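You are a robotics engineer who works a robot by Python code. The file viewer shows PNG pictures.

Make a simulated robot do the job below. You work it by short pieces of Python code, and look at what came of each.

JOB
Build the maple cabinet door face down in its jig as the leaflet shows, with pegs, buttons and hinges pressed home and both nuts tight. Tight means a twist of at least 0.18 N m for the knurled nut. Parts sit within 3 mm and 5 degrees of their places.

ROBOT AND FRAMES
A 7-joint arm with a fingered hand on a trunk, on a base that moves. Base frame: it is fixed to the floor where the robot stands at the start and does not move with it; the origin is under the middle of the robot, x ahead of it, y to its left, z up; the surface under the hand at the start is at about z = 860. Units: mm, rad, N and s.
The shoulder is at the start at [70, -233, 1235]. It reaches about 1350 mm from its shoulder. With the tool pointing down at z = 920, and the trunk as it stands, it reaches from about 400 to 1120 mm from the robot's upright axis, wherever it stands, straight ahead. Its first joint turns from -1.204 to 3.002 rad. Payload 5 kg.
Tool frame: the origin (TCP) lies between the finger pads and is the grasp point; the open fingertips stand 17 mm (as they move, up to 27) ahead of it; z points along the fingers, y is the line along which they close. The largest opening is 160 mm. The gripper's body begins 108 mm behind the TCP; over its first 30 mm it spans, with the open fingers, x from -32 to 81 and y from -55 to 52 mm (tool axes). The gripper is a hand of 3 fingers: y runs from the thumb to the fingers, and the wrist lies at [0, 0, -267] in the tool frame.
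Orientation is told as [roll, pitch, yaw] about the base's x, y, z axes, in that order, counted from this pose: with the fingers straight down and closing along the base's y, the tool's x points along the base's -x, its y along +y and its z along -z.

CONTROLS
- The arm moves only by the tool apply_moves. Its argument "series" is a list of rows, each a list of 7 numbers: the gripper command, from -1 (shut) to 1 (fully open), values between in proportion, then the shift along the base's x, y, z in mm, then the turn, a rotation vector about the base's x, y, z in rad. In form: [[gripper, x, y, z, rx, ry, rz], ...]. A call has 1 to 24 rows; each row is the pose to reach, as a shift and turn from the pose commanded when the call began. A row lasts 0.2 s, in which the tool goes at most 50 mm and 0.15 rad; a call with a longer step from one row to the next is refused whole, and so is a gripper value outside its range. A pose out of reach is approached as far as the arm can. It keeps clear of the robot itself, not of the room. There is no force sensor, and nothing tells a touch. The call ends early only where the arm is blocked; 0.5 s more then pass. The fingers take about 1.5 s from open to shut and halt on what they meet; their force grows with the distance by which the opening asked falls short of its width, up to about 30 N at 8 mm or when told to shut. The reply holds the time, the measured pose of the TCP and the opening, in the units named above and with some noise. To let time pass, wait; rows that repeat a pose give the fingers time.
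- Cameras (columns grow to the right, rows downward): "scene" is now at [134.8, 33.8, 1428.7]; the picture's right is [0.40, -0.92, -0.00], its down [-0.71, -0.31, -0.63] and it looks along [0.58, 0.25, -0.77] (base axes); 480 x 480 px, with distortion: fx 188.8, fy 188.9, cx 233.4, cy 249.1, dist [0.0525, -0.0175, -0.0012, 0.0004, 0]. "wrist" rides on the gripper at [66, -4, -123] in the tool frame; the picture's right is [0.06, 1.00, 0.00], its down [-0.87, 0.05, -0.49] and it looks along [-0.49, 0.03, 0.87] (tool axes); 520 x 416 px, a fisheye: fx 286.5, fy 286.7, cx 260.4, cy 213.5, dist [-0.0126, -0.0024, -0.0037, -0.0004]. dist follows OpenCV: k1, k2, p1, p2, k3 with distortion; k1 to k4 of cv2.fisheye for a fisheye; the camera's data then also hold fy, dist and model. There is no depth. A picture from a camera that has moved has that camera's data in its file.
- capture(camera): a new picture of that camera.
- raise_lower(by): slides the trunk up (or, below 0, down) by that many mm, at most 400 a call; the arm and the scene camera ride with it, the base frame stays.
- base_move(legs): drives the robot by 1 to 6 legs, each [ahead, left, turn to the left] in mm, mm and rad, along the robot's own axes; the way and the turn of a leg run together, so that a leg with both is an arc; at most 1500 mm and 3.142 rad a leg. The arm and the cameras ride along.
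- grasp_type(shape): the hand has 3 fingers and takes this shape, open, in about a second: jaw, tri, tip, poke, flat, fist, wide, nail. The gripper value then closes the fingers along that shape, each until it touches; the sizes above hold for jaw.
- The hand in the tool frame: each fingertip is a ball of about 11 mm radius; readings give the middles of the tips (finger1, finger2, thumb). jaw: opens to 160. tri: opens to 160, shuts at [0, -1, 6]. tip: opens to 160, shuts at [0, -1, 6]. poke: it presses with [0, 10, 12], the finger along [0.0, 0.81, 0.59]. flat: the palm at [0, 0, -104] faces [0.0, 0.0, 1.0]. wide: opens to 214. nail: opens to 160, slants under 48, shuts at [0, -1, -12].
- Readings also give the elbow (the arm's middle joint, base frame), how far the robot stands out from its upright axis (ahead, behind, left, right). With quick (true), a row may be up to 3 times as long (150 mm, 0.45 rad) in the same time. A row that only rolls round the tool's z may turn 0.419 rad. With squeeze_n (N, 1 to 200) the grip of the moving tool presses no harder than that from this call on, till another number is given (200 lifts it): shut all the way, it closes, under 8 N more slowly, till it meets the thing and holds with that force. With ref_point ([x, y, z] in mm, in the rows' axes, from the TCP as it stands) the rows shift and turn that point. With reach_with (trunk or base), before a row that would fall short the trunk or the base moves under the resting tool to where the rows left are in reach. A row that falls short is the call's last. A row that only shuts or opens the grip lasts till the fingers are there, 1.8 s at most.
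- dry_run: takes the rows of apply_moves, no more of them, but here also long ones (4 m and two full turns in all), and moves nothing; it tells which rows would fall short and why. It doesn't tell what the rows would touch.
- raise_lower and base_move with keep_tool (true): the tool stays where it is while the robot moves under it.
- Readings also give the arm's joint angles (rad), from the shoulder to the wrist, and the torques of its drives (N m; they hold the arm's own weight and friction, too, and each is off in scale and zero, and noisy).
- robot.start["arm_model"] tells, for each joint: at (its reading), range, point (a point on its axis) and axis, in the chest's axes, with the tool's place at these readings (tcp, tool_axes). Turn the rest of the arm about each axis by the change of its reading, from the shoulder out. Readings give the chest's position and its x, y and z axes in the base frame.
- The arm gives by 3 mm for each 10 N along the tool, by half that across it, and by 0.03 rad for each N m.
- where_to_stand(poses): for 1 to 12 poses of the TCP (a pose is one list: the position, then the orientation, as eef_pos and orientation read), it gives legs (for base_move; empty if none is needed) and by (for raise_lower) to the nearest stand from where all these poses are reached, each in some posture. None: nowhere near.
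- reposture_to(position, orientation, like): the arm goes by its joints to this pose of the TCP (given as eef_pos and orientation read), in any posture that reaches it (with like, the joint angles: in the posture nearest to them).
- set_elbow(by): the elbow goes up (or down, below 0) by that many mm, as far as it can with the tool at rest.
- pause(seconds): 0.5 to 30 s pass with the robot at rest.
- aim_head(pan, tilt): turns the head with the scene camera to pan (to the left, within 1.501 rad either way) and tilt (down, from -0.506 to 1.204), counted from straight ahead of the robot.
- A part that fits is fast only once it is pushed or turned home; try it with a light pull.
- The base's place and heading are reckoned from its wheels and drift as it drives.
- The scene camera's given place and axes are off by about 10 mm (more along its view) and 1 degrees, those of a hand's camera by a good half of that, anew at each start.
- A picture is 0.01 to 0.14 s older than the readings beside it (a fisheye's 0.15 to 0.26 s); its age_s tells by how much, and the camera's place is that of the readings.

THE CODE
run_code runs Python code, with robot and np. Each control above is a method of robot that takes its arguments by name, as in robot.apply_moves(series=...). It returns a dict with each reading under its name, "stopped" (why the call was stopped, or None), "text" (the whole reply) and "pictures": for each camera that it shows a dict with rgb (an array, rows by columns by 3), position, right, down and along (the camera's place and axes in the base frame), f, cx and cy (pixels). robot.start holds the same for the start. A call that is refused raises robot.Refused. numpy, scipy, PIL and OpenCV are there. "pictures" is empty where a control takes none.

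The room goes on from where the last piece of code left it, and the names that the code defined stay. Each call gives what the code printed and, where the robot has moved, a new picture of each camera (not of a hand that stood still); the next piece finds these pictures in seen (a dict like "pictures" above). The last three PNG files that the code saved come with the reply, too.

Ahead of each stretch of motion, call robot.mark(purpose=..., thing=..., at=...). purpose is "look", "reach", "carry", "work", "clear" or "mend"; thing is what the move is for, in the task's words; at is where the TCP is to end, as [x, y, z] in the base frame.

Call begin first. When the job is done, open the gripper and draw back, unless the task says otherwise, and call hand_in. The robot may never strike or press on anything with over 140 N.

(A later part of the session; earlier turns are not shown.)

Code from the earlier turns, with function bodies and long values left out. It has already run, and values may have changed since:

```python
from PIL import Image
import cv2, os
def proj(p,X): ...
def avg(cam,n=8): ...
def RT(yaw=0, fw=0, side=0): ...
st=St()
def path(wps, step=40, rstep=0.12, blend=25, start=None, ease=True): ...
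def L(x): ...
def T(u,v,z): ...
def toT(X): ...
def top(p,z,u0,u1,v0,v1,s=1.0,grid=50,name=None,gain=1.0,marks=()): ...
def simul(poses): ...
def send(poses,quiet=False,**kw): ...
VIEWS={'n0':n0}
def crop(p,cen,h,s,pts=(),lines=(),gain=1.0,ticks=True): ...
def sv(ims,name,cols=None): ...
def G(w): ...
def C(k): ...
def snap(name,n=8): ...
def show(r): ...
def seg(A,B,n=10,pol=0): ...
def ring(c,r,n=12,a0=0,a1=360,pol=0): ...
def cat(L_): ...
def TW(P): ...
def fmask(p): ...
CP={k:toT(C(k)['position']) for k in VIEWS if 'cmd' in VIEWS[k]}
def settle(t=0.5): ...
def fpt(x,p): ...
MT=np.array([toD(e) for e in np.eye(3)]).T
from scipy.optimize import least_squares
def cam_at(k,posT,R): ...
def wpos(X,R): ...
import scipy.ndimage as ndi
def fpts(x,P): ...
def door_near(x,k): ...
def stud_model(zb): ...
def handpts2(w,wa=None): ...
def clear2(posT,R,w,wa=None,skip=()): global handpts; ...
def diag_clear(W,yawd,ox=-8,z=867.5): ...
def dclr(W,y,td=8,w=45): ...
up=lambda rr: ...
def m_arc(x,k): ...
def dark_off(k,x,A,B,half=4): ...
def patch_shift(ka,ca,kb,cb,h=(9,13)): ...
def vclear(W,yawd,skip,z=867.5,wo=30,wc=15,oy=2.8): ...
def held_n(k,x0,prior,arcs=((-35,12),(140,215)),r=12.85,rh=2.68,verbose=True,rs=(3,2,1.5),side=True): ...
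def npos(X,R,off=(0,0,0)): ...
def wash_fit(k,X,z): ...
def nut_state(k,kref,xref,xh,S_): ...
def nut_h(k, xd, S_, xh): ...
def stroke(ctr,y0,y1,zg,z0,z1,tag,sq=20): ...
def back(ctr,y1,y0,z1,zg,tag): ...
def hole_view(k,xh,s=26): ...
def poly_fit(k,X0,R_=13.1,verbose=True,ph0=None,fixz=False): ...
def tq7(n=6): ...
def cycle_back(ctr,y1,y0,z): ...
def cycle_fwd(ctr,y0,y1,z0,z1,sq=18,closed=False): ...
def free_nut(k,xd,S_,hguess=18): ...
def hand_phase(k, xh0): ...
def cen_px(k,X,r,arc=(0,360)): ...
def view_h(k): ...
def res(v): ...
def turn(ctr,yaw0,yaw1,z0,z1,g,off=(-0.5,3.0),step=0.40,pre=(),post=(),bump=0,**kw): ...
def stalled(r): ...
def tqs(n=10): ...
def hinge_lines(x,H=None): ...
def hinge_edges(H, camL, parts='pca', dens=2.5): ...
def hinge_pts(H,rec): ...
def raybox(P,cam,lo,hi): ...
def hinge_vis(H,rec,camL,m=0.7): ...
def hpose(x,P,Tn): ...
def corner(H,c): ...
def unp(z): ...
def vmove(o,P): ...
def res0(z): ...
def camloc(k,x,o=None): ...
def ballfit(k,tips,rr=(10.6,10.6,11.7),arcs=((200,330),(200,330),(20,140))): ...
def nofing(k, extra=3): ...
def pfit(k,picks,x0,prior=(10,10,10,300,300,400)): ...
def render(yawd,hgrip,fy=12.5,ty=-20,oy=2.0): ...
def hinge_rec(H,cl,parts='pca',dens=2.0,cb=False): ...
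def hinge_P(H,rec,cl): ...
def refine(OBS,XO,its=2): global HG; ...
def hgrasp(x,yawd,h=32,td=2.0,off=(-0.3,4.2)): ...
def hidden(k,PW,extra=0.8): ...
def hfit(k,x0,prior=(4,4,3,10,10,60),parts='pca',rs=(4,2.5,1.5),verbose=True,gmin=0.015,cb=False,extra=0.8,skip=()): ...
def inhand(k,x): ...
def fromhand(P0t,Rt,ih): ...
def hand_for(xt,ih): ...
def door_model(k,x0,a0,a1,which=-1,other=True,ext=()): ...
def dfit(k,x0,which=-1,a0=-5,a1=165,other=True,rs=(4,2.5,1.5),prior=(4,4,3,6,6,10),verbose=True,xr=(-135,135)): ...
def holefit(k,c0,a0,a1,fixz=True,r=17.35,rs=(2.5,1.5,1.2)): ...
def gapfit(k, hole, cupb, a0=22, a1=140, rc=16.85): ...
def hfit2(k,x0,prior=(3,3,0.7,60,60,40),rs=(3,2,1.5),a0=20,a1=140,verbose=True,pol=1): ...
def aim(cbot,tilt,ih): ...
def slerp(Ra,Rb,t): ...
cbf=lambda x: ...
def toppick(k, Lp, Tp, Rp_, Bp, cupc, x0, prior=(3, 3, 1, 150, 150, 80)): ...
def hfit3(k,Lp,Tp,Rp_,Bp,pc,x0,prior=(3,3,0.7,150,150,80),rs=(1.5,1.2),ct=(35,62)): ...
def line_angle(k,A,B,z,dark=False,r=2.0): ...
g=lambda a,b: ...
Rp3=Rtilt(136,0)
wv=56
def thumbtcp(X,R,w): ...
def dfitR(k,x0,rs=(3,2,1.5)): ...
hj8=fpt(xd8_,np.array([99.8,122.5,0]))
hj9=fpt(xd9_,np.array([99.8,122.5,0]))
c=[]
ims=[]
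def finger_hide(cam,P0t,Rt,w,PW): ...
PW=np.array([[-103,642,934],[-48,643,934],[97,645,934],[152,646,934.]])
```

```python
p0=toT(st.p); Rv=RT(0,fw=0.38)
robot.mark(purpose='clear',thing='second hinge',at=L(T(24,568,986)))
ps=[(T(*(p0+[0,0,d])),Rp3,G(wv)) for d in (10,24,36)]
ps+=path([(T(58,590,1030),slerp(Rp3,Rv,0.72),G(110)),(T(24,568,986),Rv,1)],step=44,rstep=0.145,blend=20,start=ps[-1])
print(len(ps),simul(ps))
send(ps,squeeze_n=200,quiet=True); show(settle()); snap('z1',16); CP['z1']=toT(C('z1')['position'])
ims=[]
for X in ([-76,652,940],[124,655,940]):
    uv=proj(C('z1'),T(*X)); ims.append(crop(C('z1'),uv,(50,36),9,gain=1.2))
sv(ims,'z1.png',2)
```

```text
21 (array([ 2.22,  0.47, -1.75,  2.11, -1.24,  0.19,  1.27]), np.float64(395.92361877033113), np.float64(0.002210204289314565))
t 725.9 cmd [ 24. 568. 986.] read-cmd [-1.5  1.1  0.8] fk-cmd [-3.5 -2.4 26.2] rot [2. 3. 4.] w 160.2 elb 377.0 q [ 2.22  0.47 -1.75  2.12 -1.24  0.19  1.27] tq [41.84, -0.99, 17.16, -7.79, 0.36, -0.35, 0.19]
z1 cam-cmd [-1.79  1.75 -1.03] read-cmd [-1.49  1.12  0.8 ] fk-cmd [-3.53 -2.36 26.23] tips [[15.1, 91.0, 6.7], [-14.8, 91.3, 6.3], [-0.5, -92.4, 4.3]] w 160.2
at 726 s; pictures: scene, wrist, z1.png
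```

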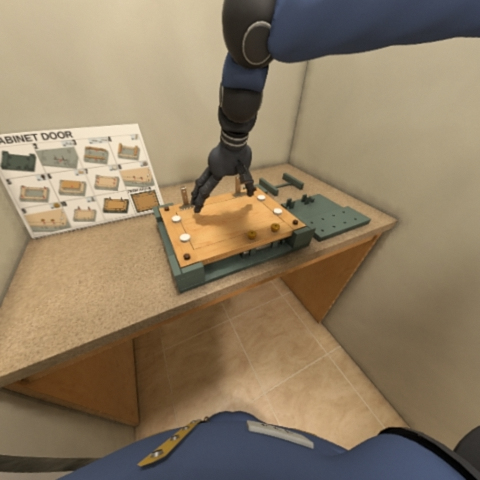

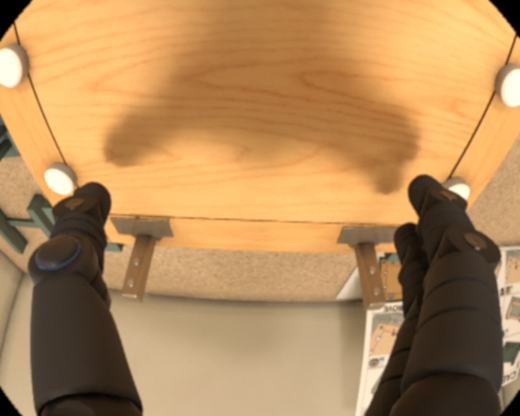

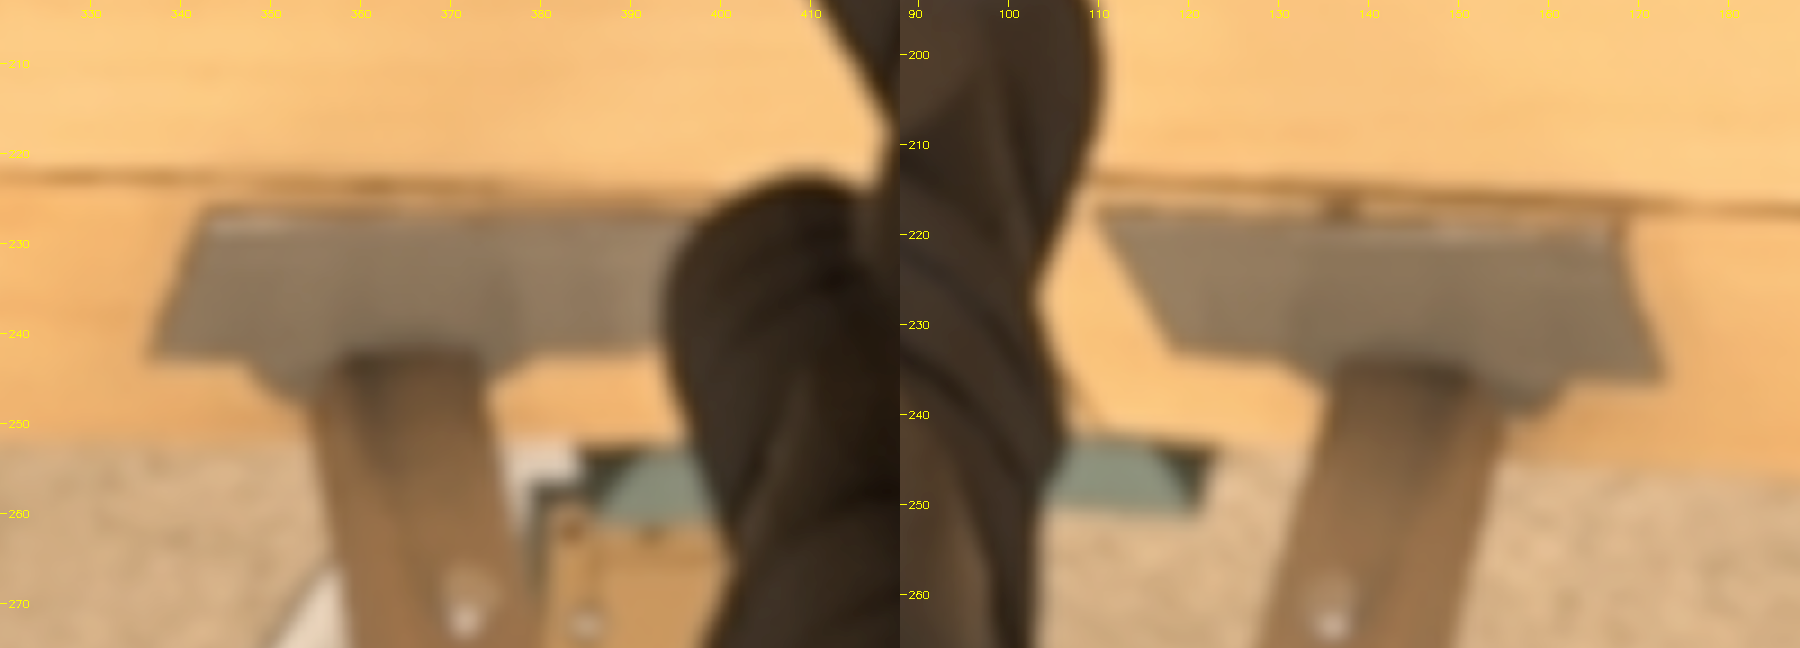

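```python
def profile_v(k,z,u0,u1,vc,yaw=0.017,uc=None,span=(-8,40)):
    uc=(u0+u1)/2 if uc is None else uc
    us=np.linspace(u0,u1,25); vs=np.arange(span[0],span[1],.1); U,V=np.meshgrid(us,vs); X=np.stack([U,vc+V+(U-uc)*yaw,z+0*U],-1)
    m=proj(C(k),TW(X.reshape(-1,3))); im=C(k)['rgb'].astype(float)
    return vs,np.stack([ndi.map_coordinates(im[...,c],m.T[::-1],order=3).reshape(U.shape).mean(1) for c in range(3)],-1)
def meas(k,z,hole,side):
    cam=toT(C(k)['position']); vj=hole[1]-22.1
    # joint line beside the plate, plate's far edge on the given wing
    uj=(hole[0]+side*31,hole[0]+side*41); vs,pr=profile_v(k,z,*uj,vj,uc=hole[0]); s=pr.sum(1); w=(vs>-5)&(vs<5); j=vs[w][s[w].argmin()]
    vs,pr=profile_v(k,z,hole[0]+side*19.5+(-(cam[0]-hole[0])/(cam[2]-z)*2.5),hole[0]+side*25+(-(cam[0]-hole[0])/(cam[2]-z)*2.5),vj,uc=hole[0])
    ch=pr[:,0]-pr[:,2]; w=(vs>20)&(vs<36); lo=np.median(ch[(vs>12)&(vs<20)]); hi=np.median(ch[(vs>33)&(vs<38)]); f=vs[w][np.argmax(ch[w]>(lo+hi)/2)]
    slope=(vj+f-cam[1])/(cam[2]-z)
    print(k,'joint',round(j,2),'far edge - joint',round(f-j,2),'slope',round(slope,3)); return f-j,slope
im=top(C('z1'),932.5,-125,175,620,705,s=6,grid=10,gain=1.2); sv([im],'z1t.png',1)
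A=[meas('j8',hj8[2],hj8,1),meas('j9',hj9[2],hj9,1),meas('z1',932.5,np.array([124,666.]),-1)]
B=[meas('i14',931,np.array([-76.2,661.8]),1),meas('i15',930.9,np.array([-76.9,661.5]),1),meas('i17',910.66,np.array([-76.4,661.0]),1),meas('z1',932.5,np.array([-75.6,662.6]),1)]
for M in (A,B):
    M=np.array(M); print(np.polyfit(M[:,1],M[:,0],1))
```

```text
j8 joint -0.9 far edge - joint 27.9 slope -0.12
j9 joint -0.9 far edge - joint 28.1 slope -0.105
z1 joint 0.4 far edge - joint 29.9 slope 1.539
i14 joint -0.6 far edge - joint 28.3 slope -0.348
i15 joint -0.7 far edge - joint 28.6 slope -0.122
i17 joint -0.7 far edge - joint 28.4 slope -0.099
z1 joint -0.0 far edge - joint 30.4 slope 1.515
[ 1.15 28.13]
[ 1.15 28.65]
at 726 s; pictures: z1t.png
```

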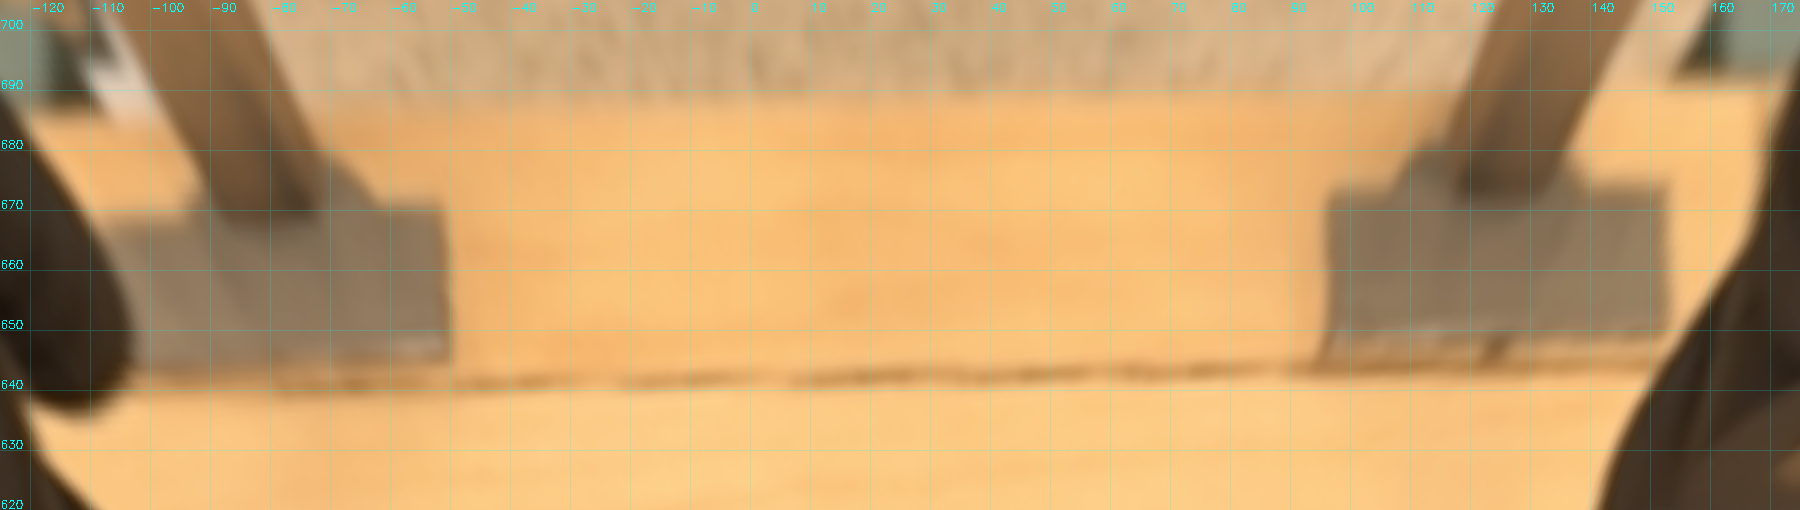

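```python
def ridge_fit(k,x0,iters=3):
    # door pose from its dark joint lines and outer top edges
    p=C(k); im=ndi.gaussian_filter(p['rgb'].astype(float).sum(2),0.5); x=np.array(x0,float)
    L_=[seg((-140,sy*100.3,0),(140,sy*100.3,0),50) for sy in (1,-1)]+[seg((sx*144.4,-143,0),(sx*144.4,143,0),50) for sx in (1,-1)]
    P,Tn,_=cat(L_)
    for it in range(iters):
        A,B=hpose(x,P,Tn); uv=proj(p,TW(A)); t=proj(p,TW(A+.5*B))-uv; t/=np.linalg.norm(t,axis=1)[:,None]; n=np.c_[-t[:,1],t[:,0]]
        r=(5,2.5,1.5)[it]; s=np.arange(-r,r+.01,.1); f=lambda o:ndi.map_coordinates(im,np.moveaxis(uv[:,None]+(s[None,:,None]+o)*n[:,None],-1,0)[::-1],order=1,mode='nearest')
        c0=f(0); sc=np.minimum(f(2.2),f(-2.2))-c0; i=sc.argmax(1); best=sc[np.arange(len(uv)),i]; m=uv+n*s[i][:,None]
        ok=(best>10)&(c0[np.arange(len(uv)),i]>200)&(uv[:,0]>5)&(uv[:,0]<515)&(uv[:,1]>5)&(uv[:,1]<410)&(np.hypot(uv[:,0]-260,uv[:,1]-213)<290)
        x=least_squares(lambda q:np.r_[(((proj(p,TW(hpose(q,P,Tn)[0]))-m)*n).sum(1))[ok]/.4,(q-x0)/[4,4,2,5,5,6]],x,loss='soft_l1',x_scale='jac').x
    return x,[int(ok[i*50:(i+1)*50].sum()) for i in range(4)]
PARTS={'btn NL':(-152.3,-50.1,13),'btn FL':(-152.3,50.1,13),'btn NR':(152.3,-50.1,13),'btn FR':(152.3,50.1,13),'peg NL':(-166.9,-122.9,8.5),'peg FL':(-166.9,122.9,8.5),'peg NR':(166.9,-122.9,8.5),'peg FR':(166.9,122.9,8.5)}
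XD={}
for k in ['z1','j8','i15','g_n1','nl5e','i1','i5','i14']:
    XD[k],n_=ridge_fit(k,np.array([26.5,542,932.3,0,0,17.])); print(k,XD[k].round(1),n_)
ims=[]
for nm,k in [('btn NL','z1'),('btn FL','i15'),('btn NR','z1'),('btn FR','z1'),('btn NL','g_n1'),('btn FL','g_n1'),('btn NR','i1'),('btn FR','i1'),('peg NL','g_n1'),('peg FL','g_n1'),('peg NR','i1'),('peg FR','j8')]:
    a,b,r_=PARTS[nm]; X=fpt(XD[k],np.array([a,b,0.])); uv=proj(C(k),T(*(X+[0,0,5])))
    im=crop(C(k),uv,(26,26),8,gain=1.1,lines=[TW(ring(X+[0,0,10.0],r_,60)[0])]); cv2.putText(im,nm+' '+k,(30,45),0,0.7,(255,0,0),2); ims.append(im)
sv(ims,'parts.png',4)
```

```text
z1 [ 25.5 540.5 933.6   1.9   0.6  17. ] [32, 0, 21, 18]
j8 [ 26.8 541.7 932.    6.3   2.7  13.2] [11, 45, 14, 26]
i15 [ 25.3 540.6 931.7   9.1  -3.   19.4] [48, 21, 23, 28]
g_n1 [ 26.5 545.2 932.1  -0.5   5.7  16. ] [27, 39, 40, 43]
nl5e [ 33.4 547.9 931.8  -5.3   3.  -46.5] [16, 36, 22, 27]
i1 [ 24.4 542.8 932.6   2.7   5.5  12.4] [27, 28, 7, 0]
i5 [ 23.2 541.7 932.9   1.3   9.4  19.2] [17, 8, 6, 1]
i14 [ 26.  541.5 931.8   7.   -3.7  22. ] [44, 20, 21, 23]
at 726 s; pictures: parts.png
```

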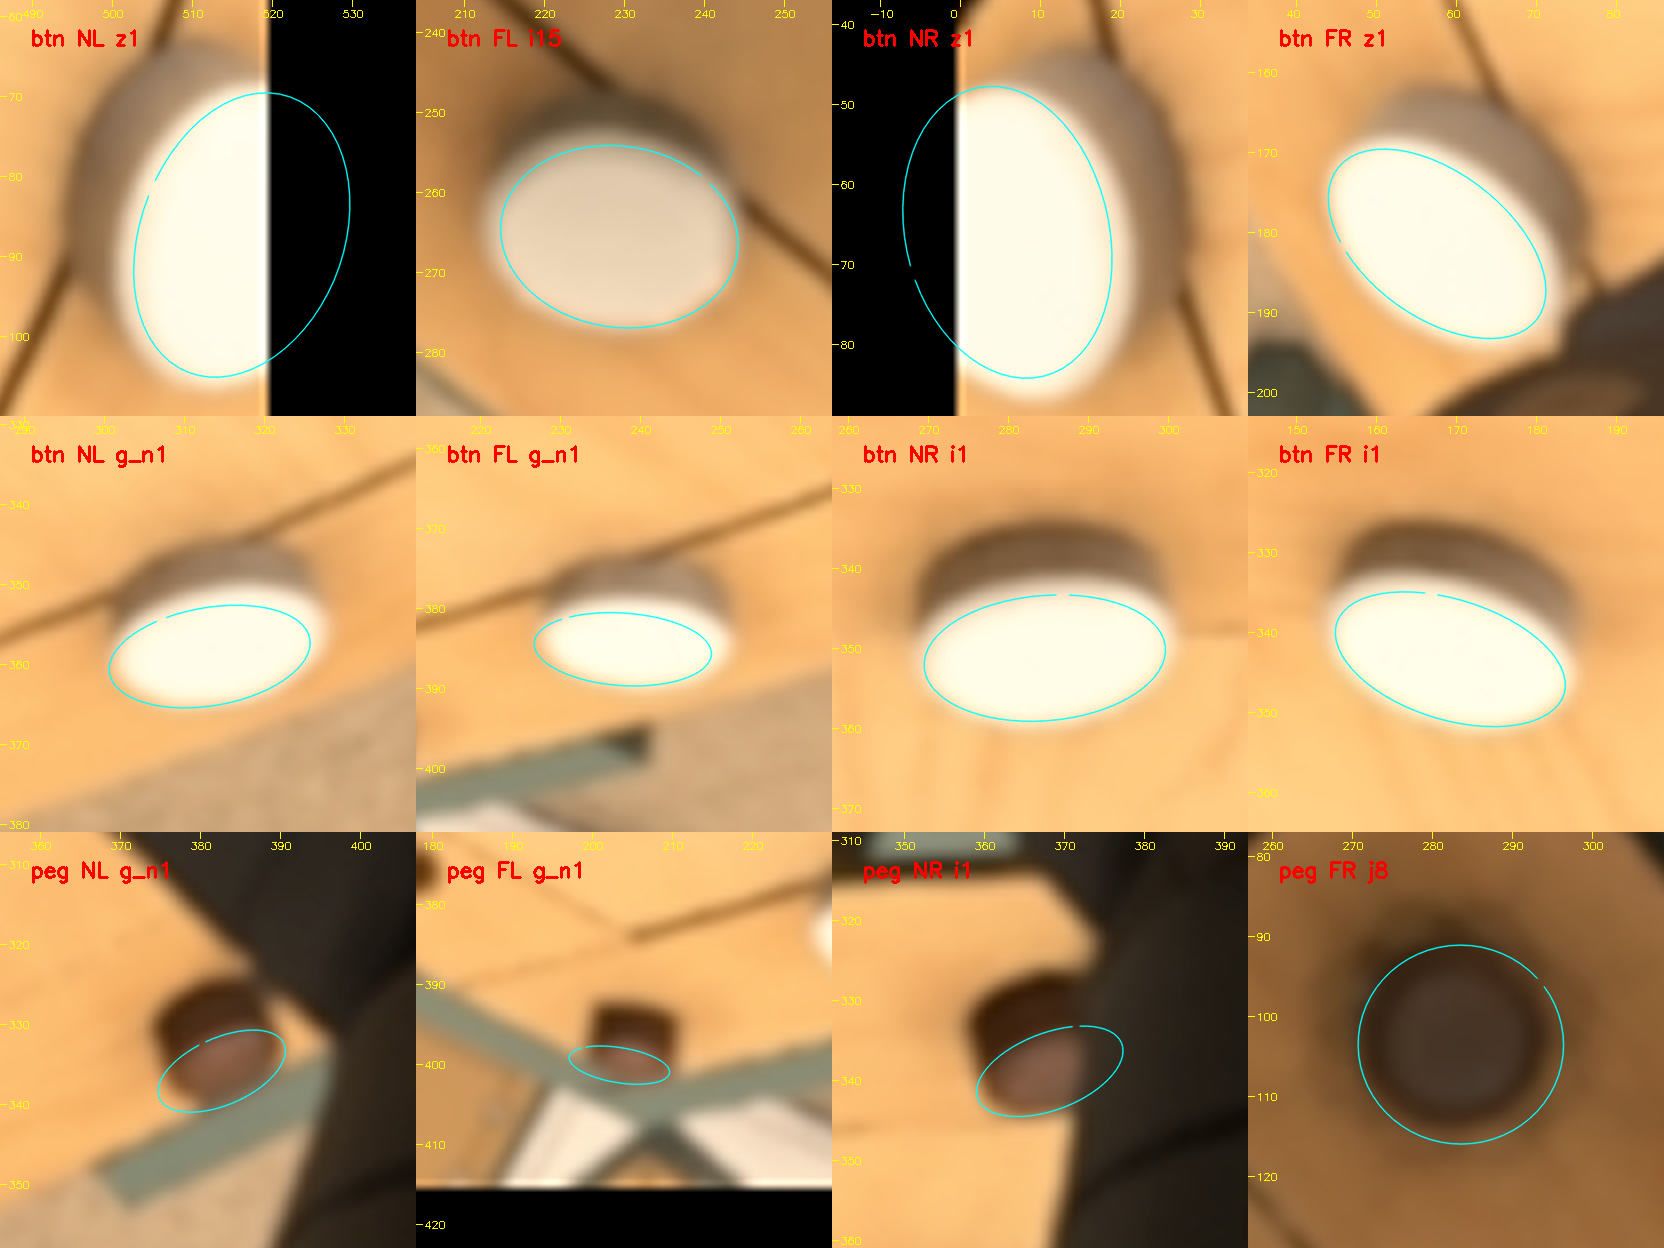

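```python
Re=RT(0,fw=0.25); tgt=(40,440,1130)
robot.mark(purpose='clear',thing='cabinet door',at=L(T(*tgt)))
ps=path([(T(26,545,1030),None,1),(T(*tgt),Re,1)],step=40,blend=25)
print(len(ps),simul(ps))
send(ps,quiet=True); show(settle()); snap('z2',12); CP['z2']=toT(C('z2')['position'])
sc=avg('scene',10)
im=top(C('z2'),932.5,-210,260,360,720,s=2.6,grid=0,gain=1.0)
sv([im],'z2t.png',1)
Image.fromarray(cv2.resize(sc['rgb'][110:320,120:400],None,fx=4.5,fy=4.5,interpolation=cv2.INTER_CUBIC)).save('z2s.png')
```

```text
6 (array([ 2.45,  0.57, -1.63,  2.14, -1.4 ,  0.61,  1.23]), np.float64(388.129887746497), np.float64(0.0019475155045988544))
t 728.4 cmd [  40.  440. 1130.] read-cmd [-1.4  0.3  1.2] fk-cmd [-3.2 -2.8 26.5] rot [-2. -0.  4.] w 160.2 elb 378.0 q [ 2.5   0.56 -1.7   2.14 -1.34  0.63  1.23] tq [31.48, -6.38, 13.85, -10.84, 0.25, -0.27, 0.25]
z2 cam-cmd [-2.13  0.75  0.95] read-cmd [-1.44  0.33  1.2 ] fk-cmd [-3.15 -2.82 26.53] tips [[15.1, 91.0, 6.7], [-14.8, 91.3, 6.3], [-0.5, -92.4, 4.3]] w 160.2
at 728 s; pictures: scene, wrist, z2t.png, z2s.png
```

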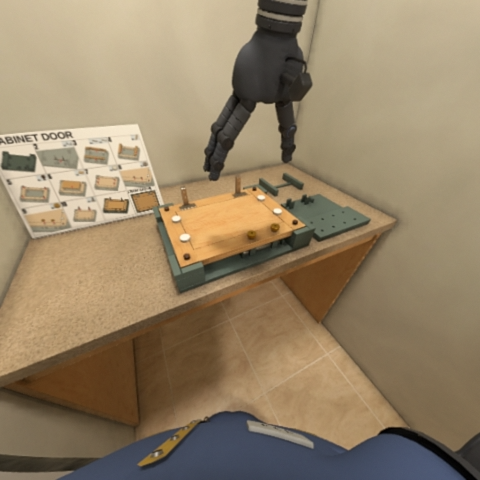

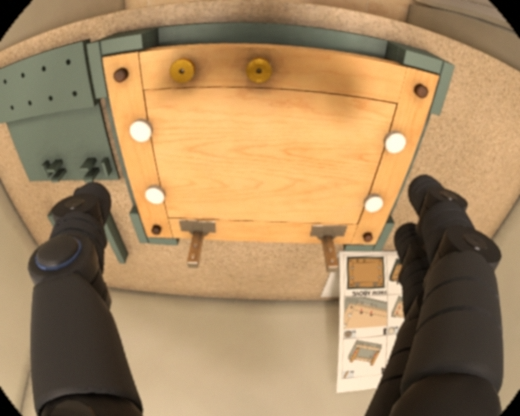

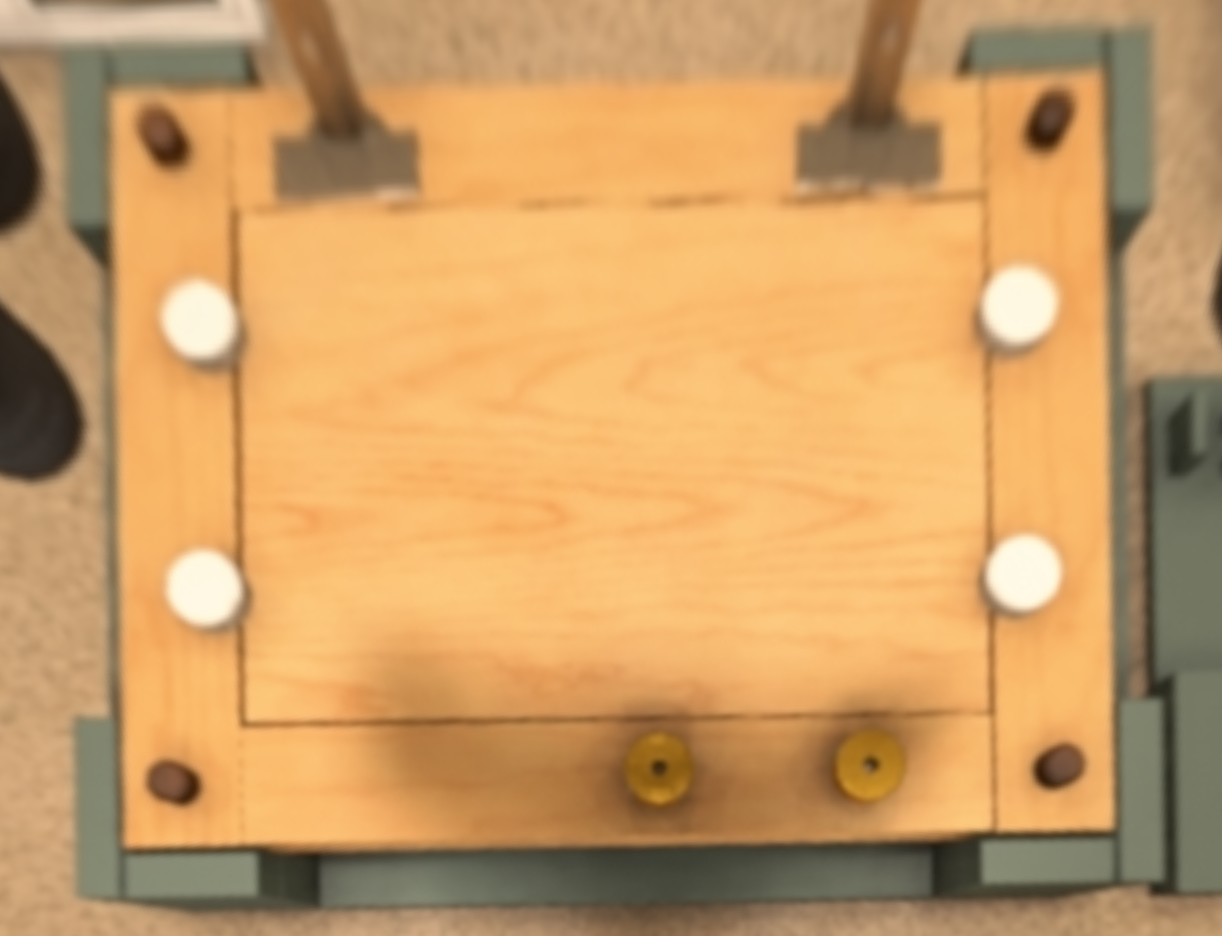

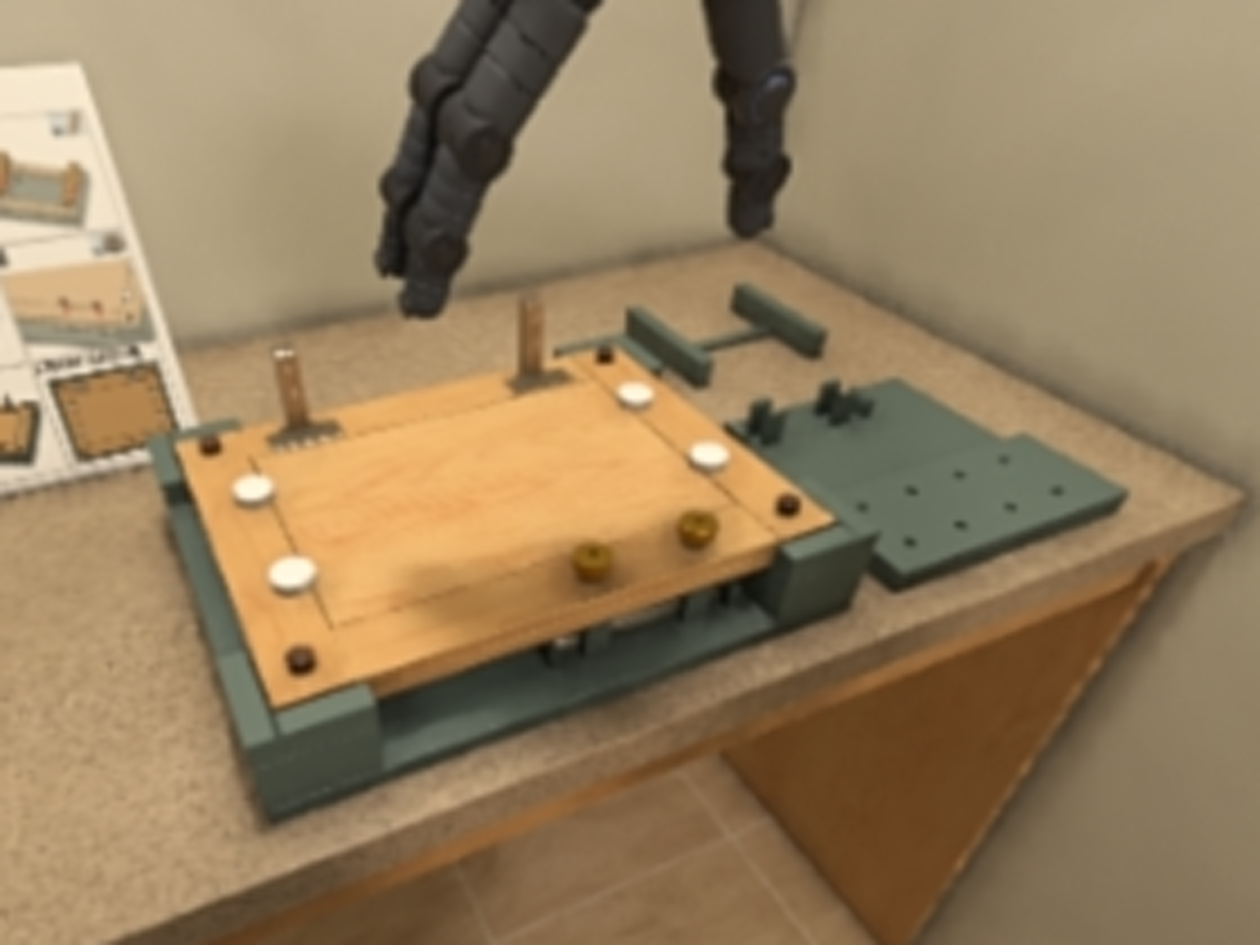

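Request:
hand_in()

```text
Handed in.
```

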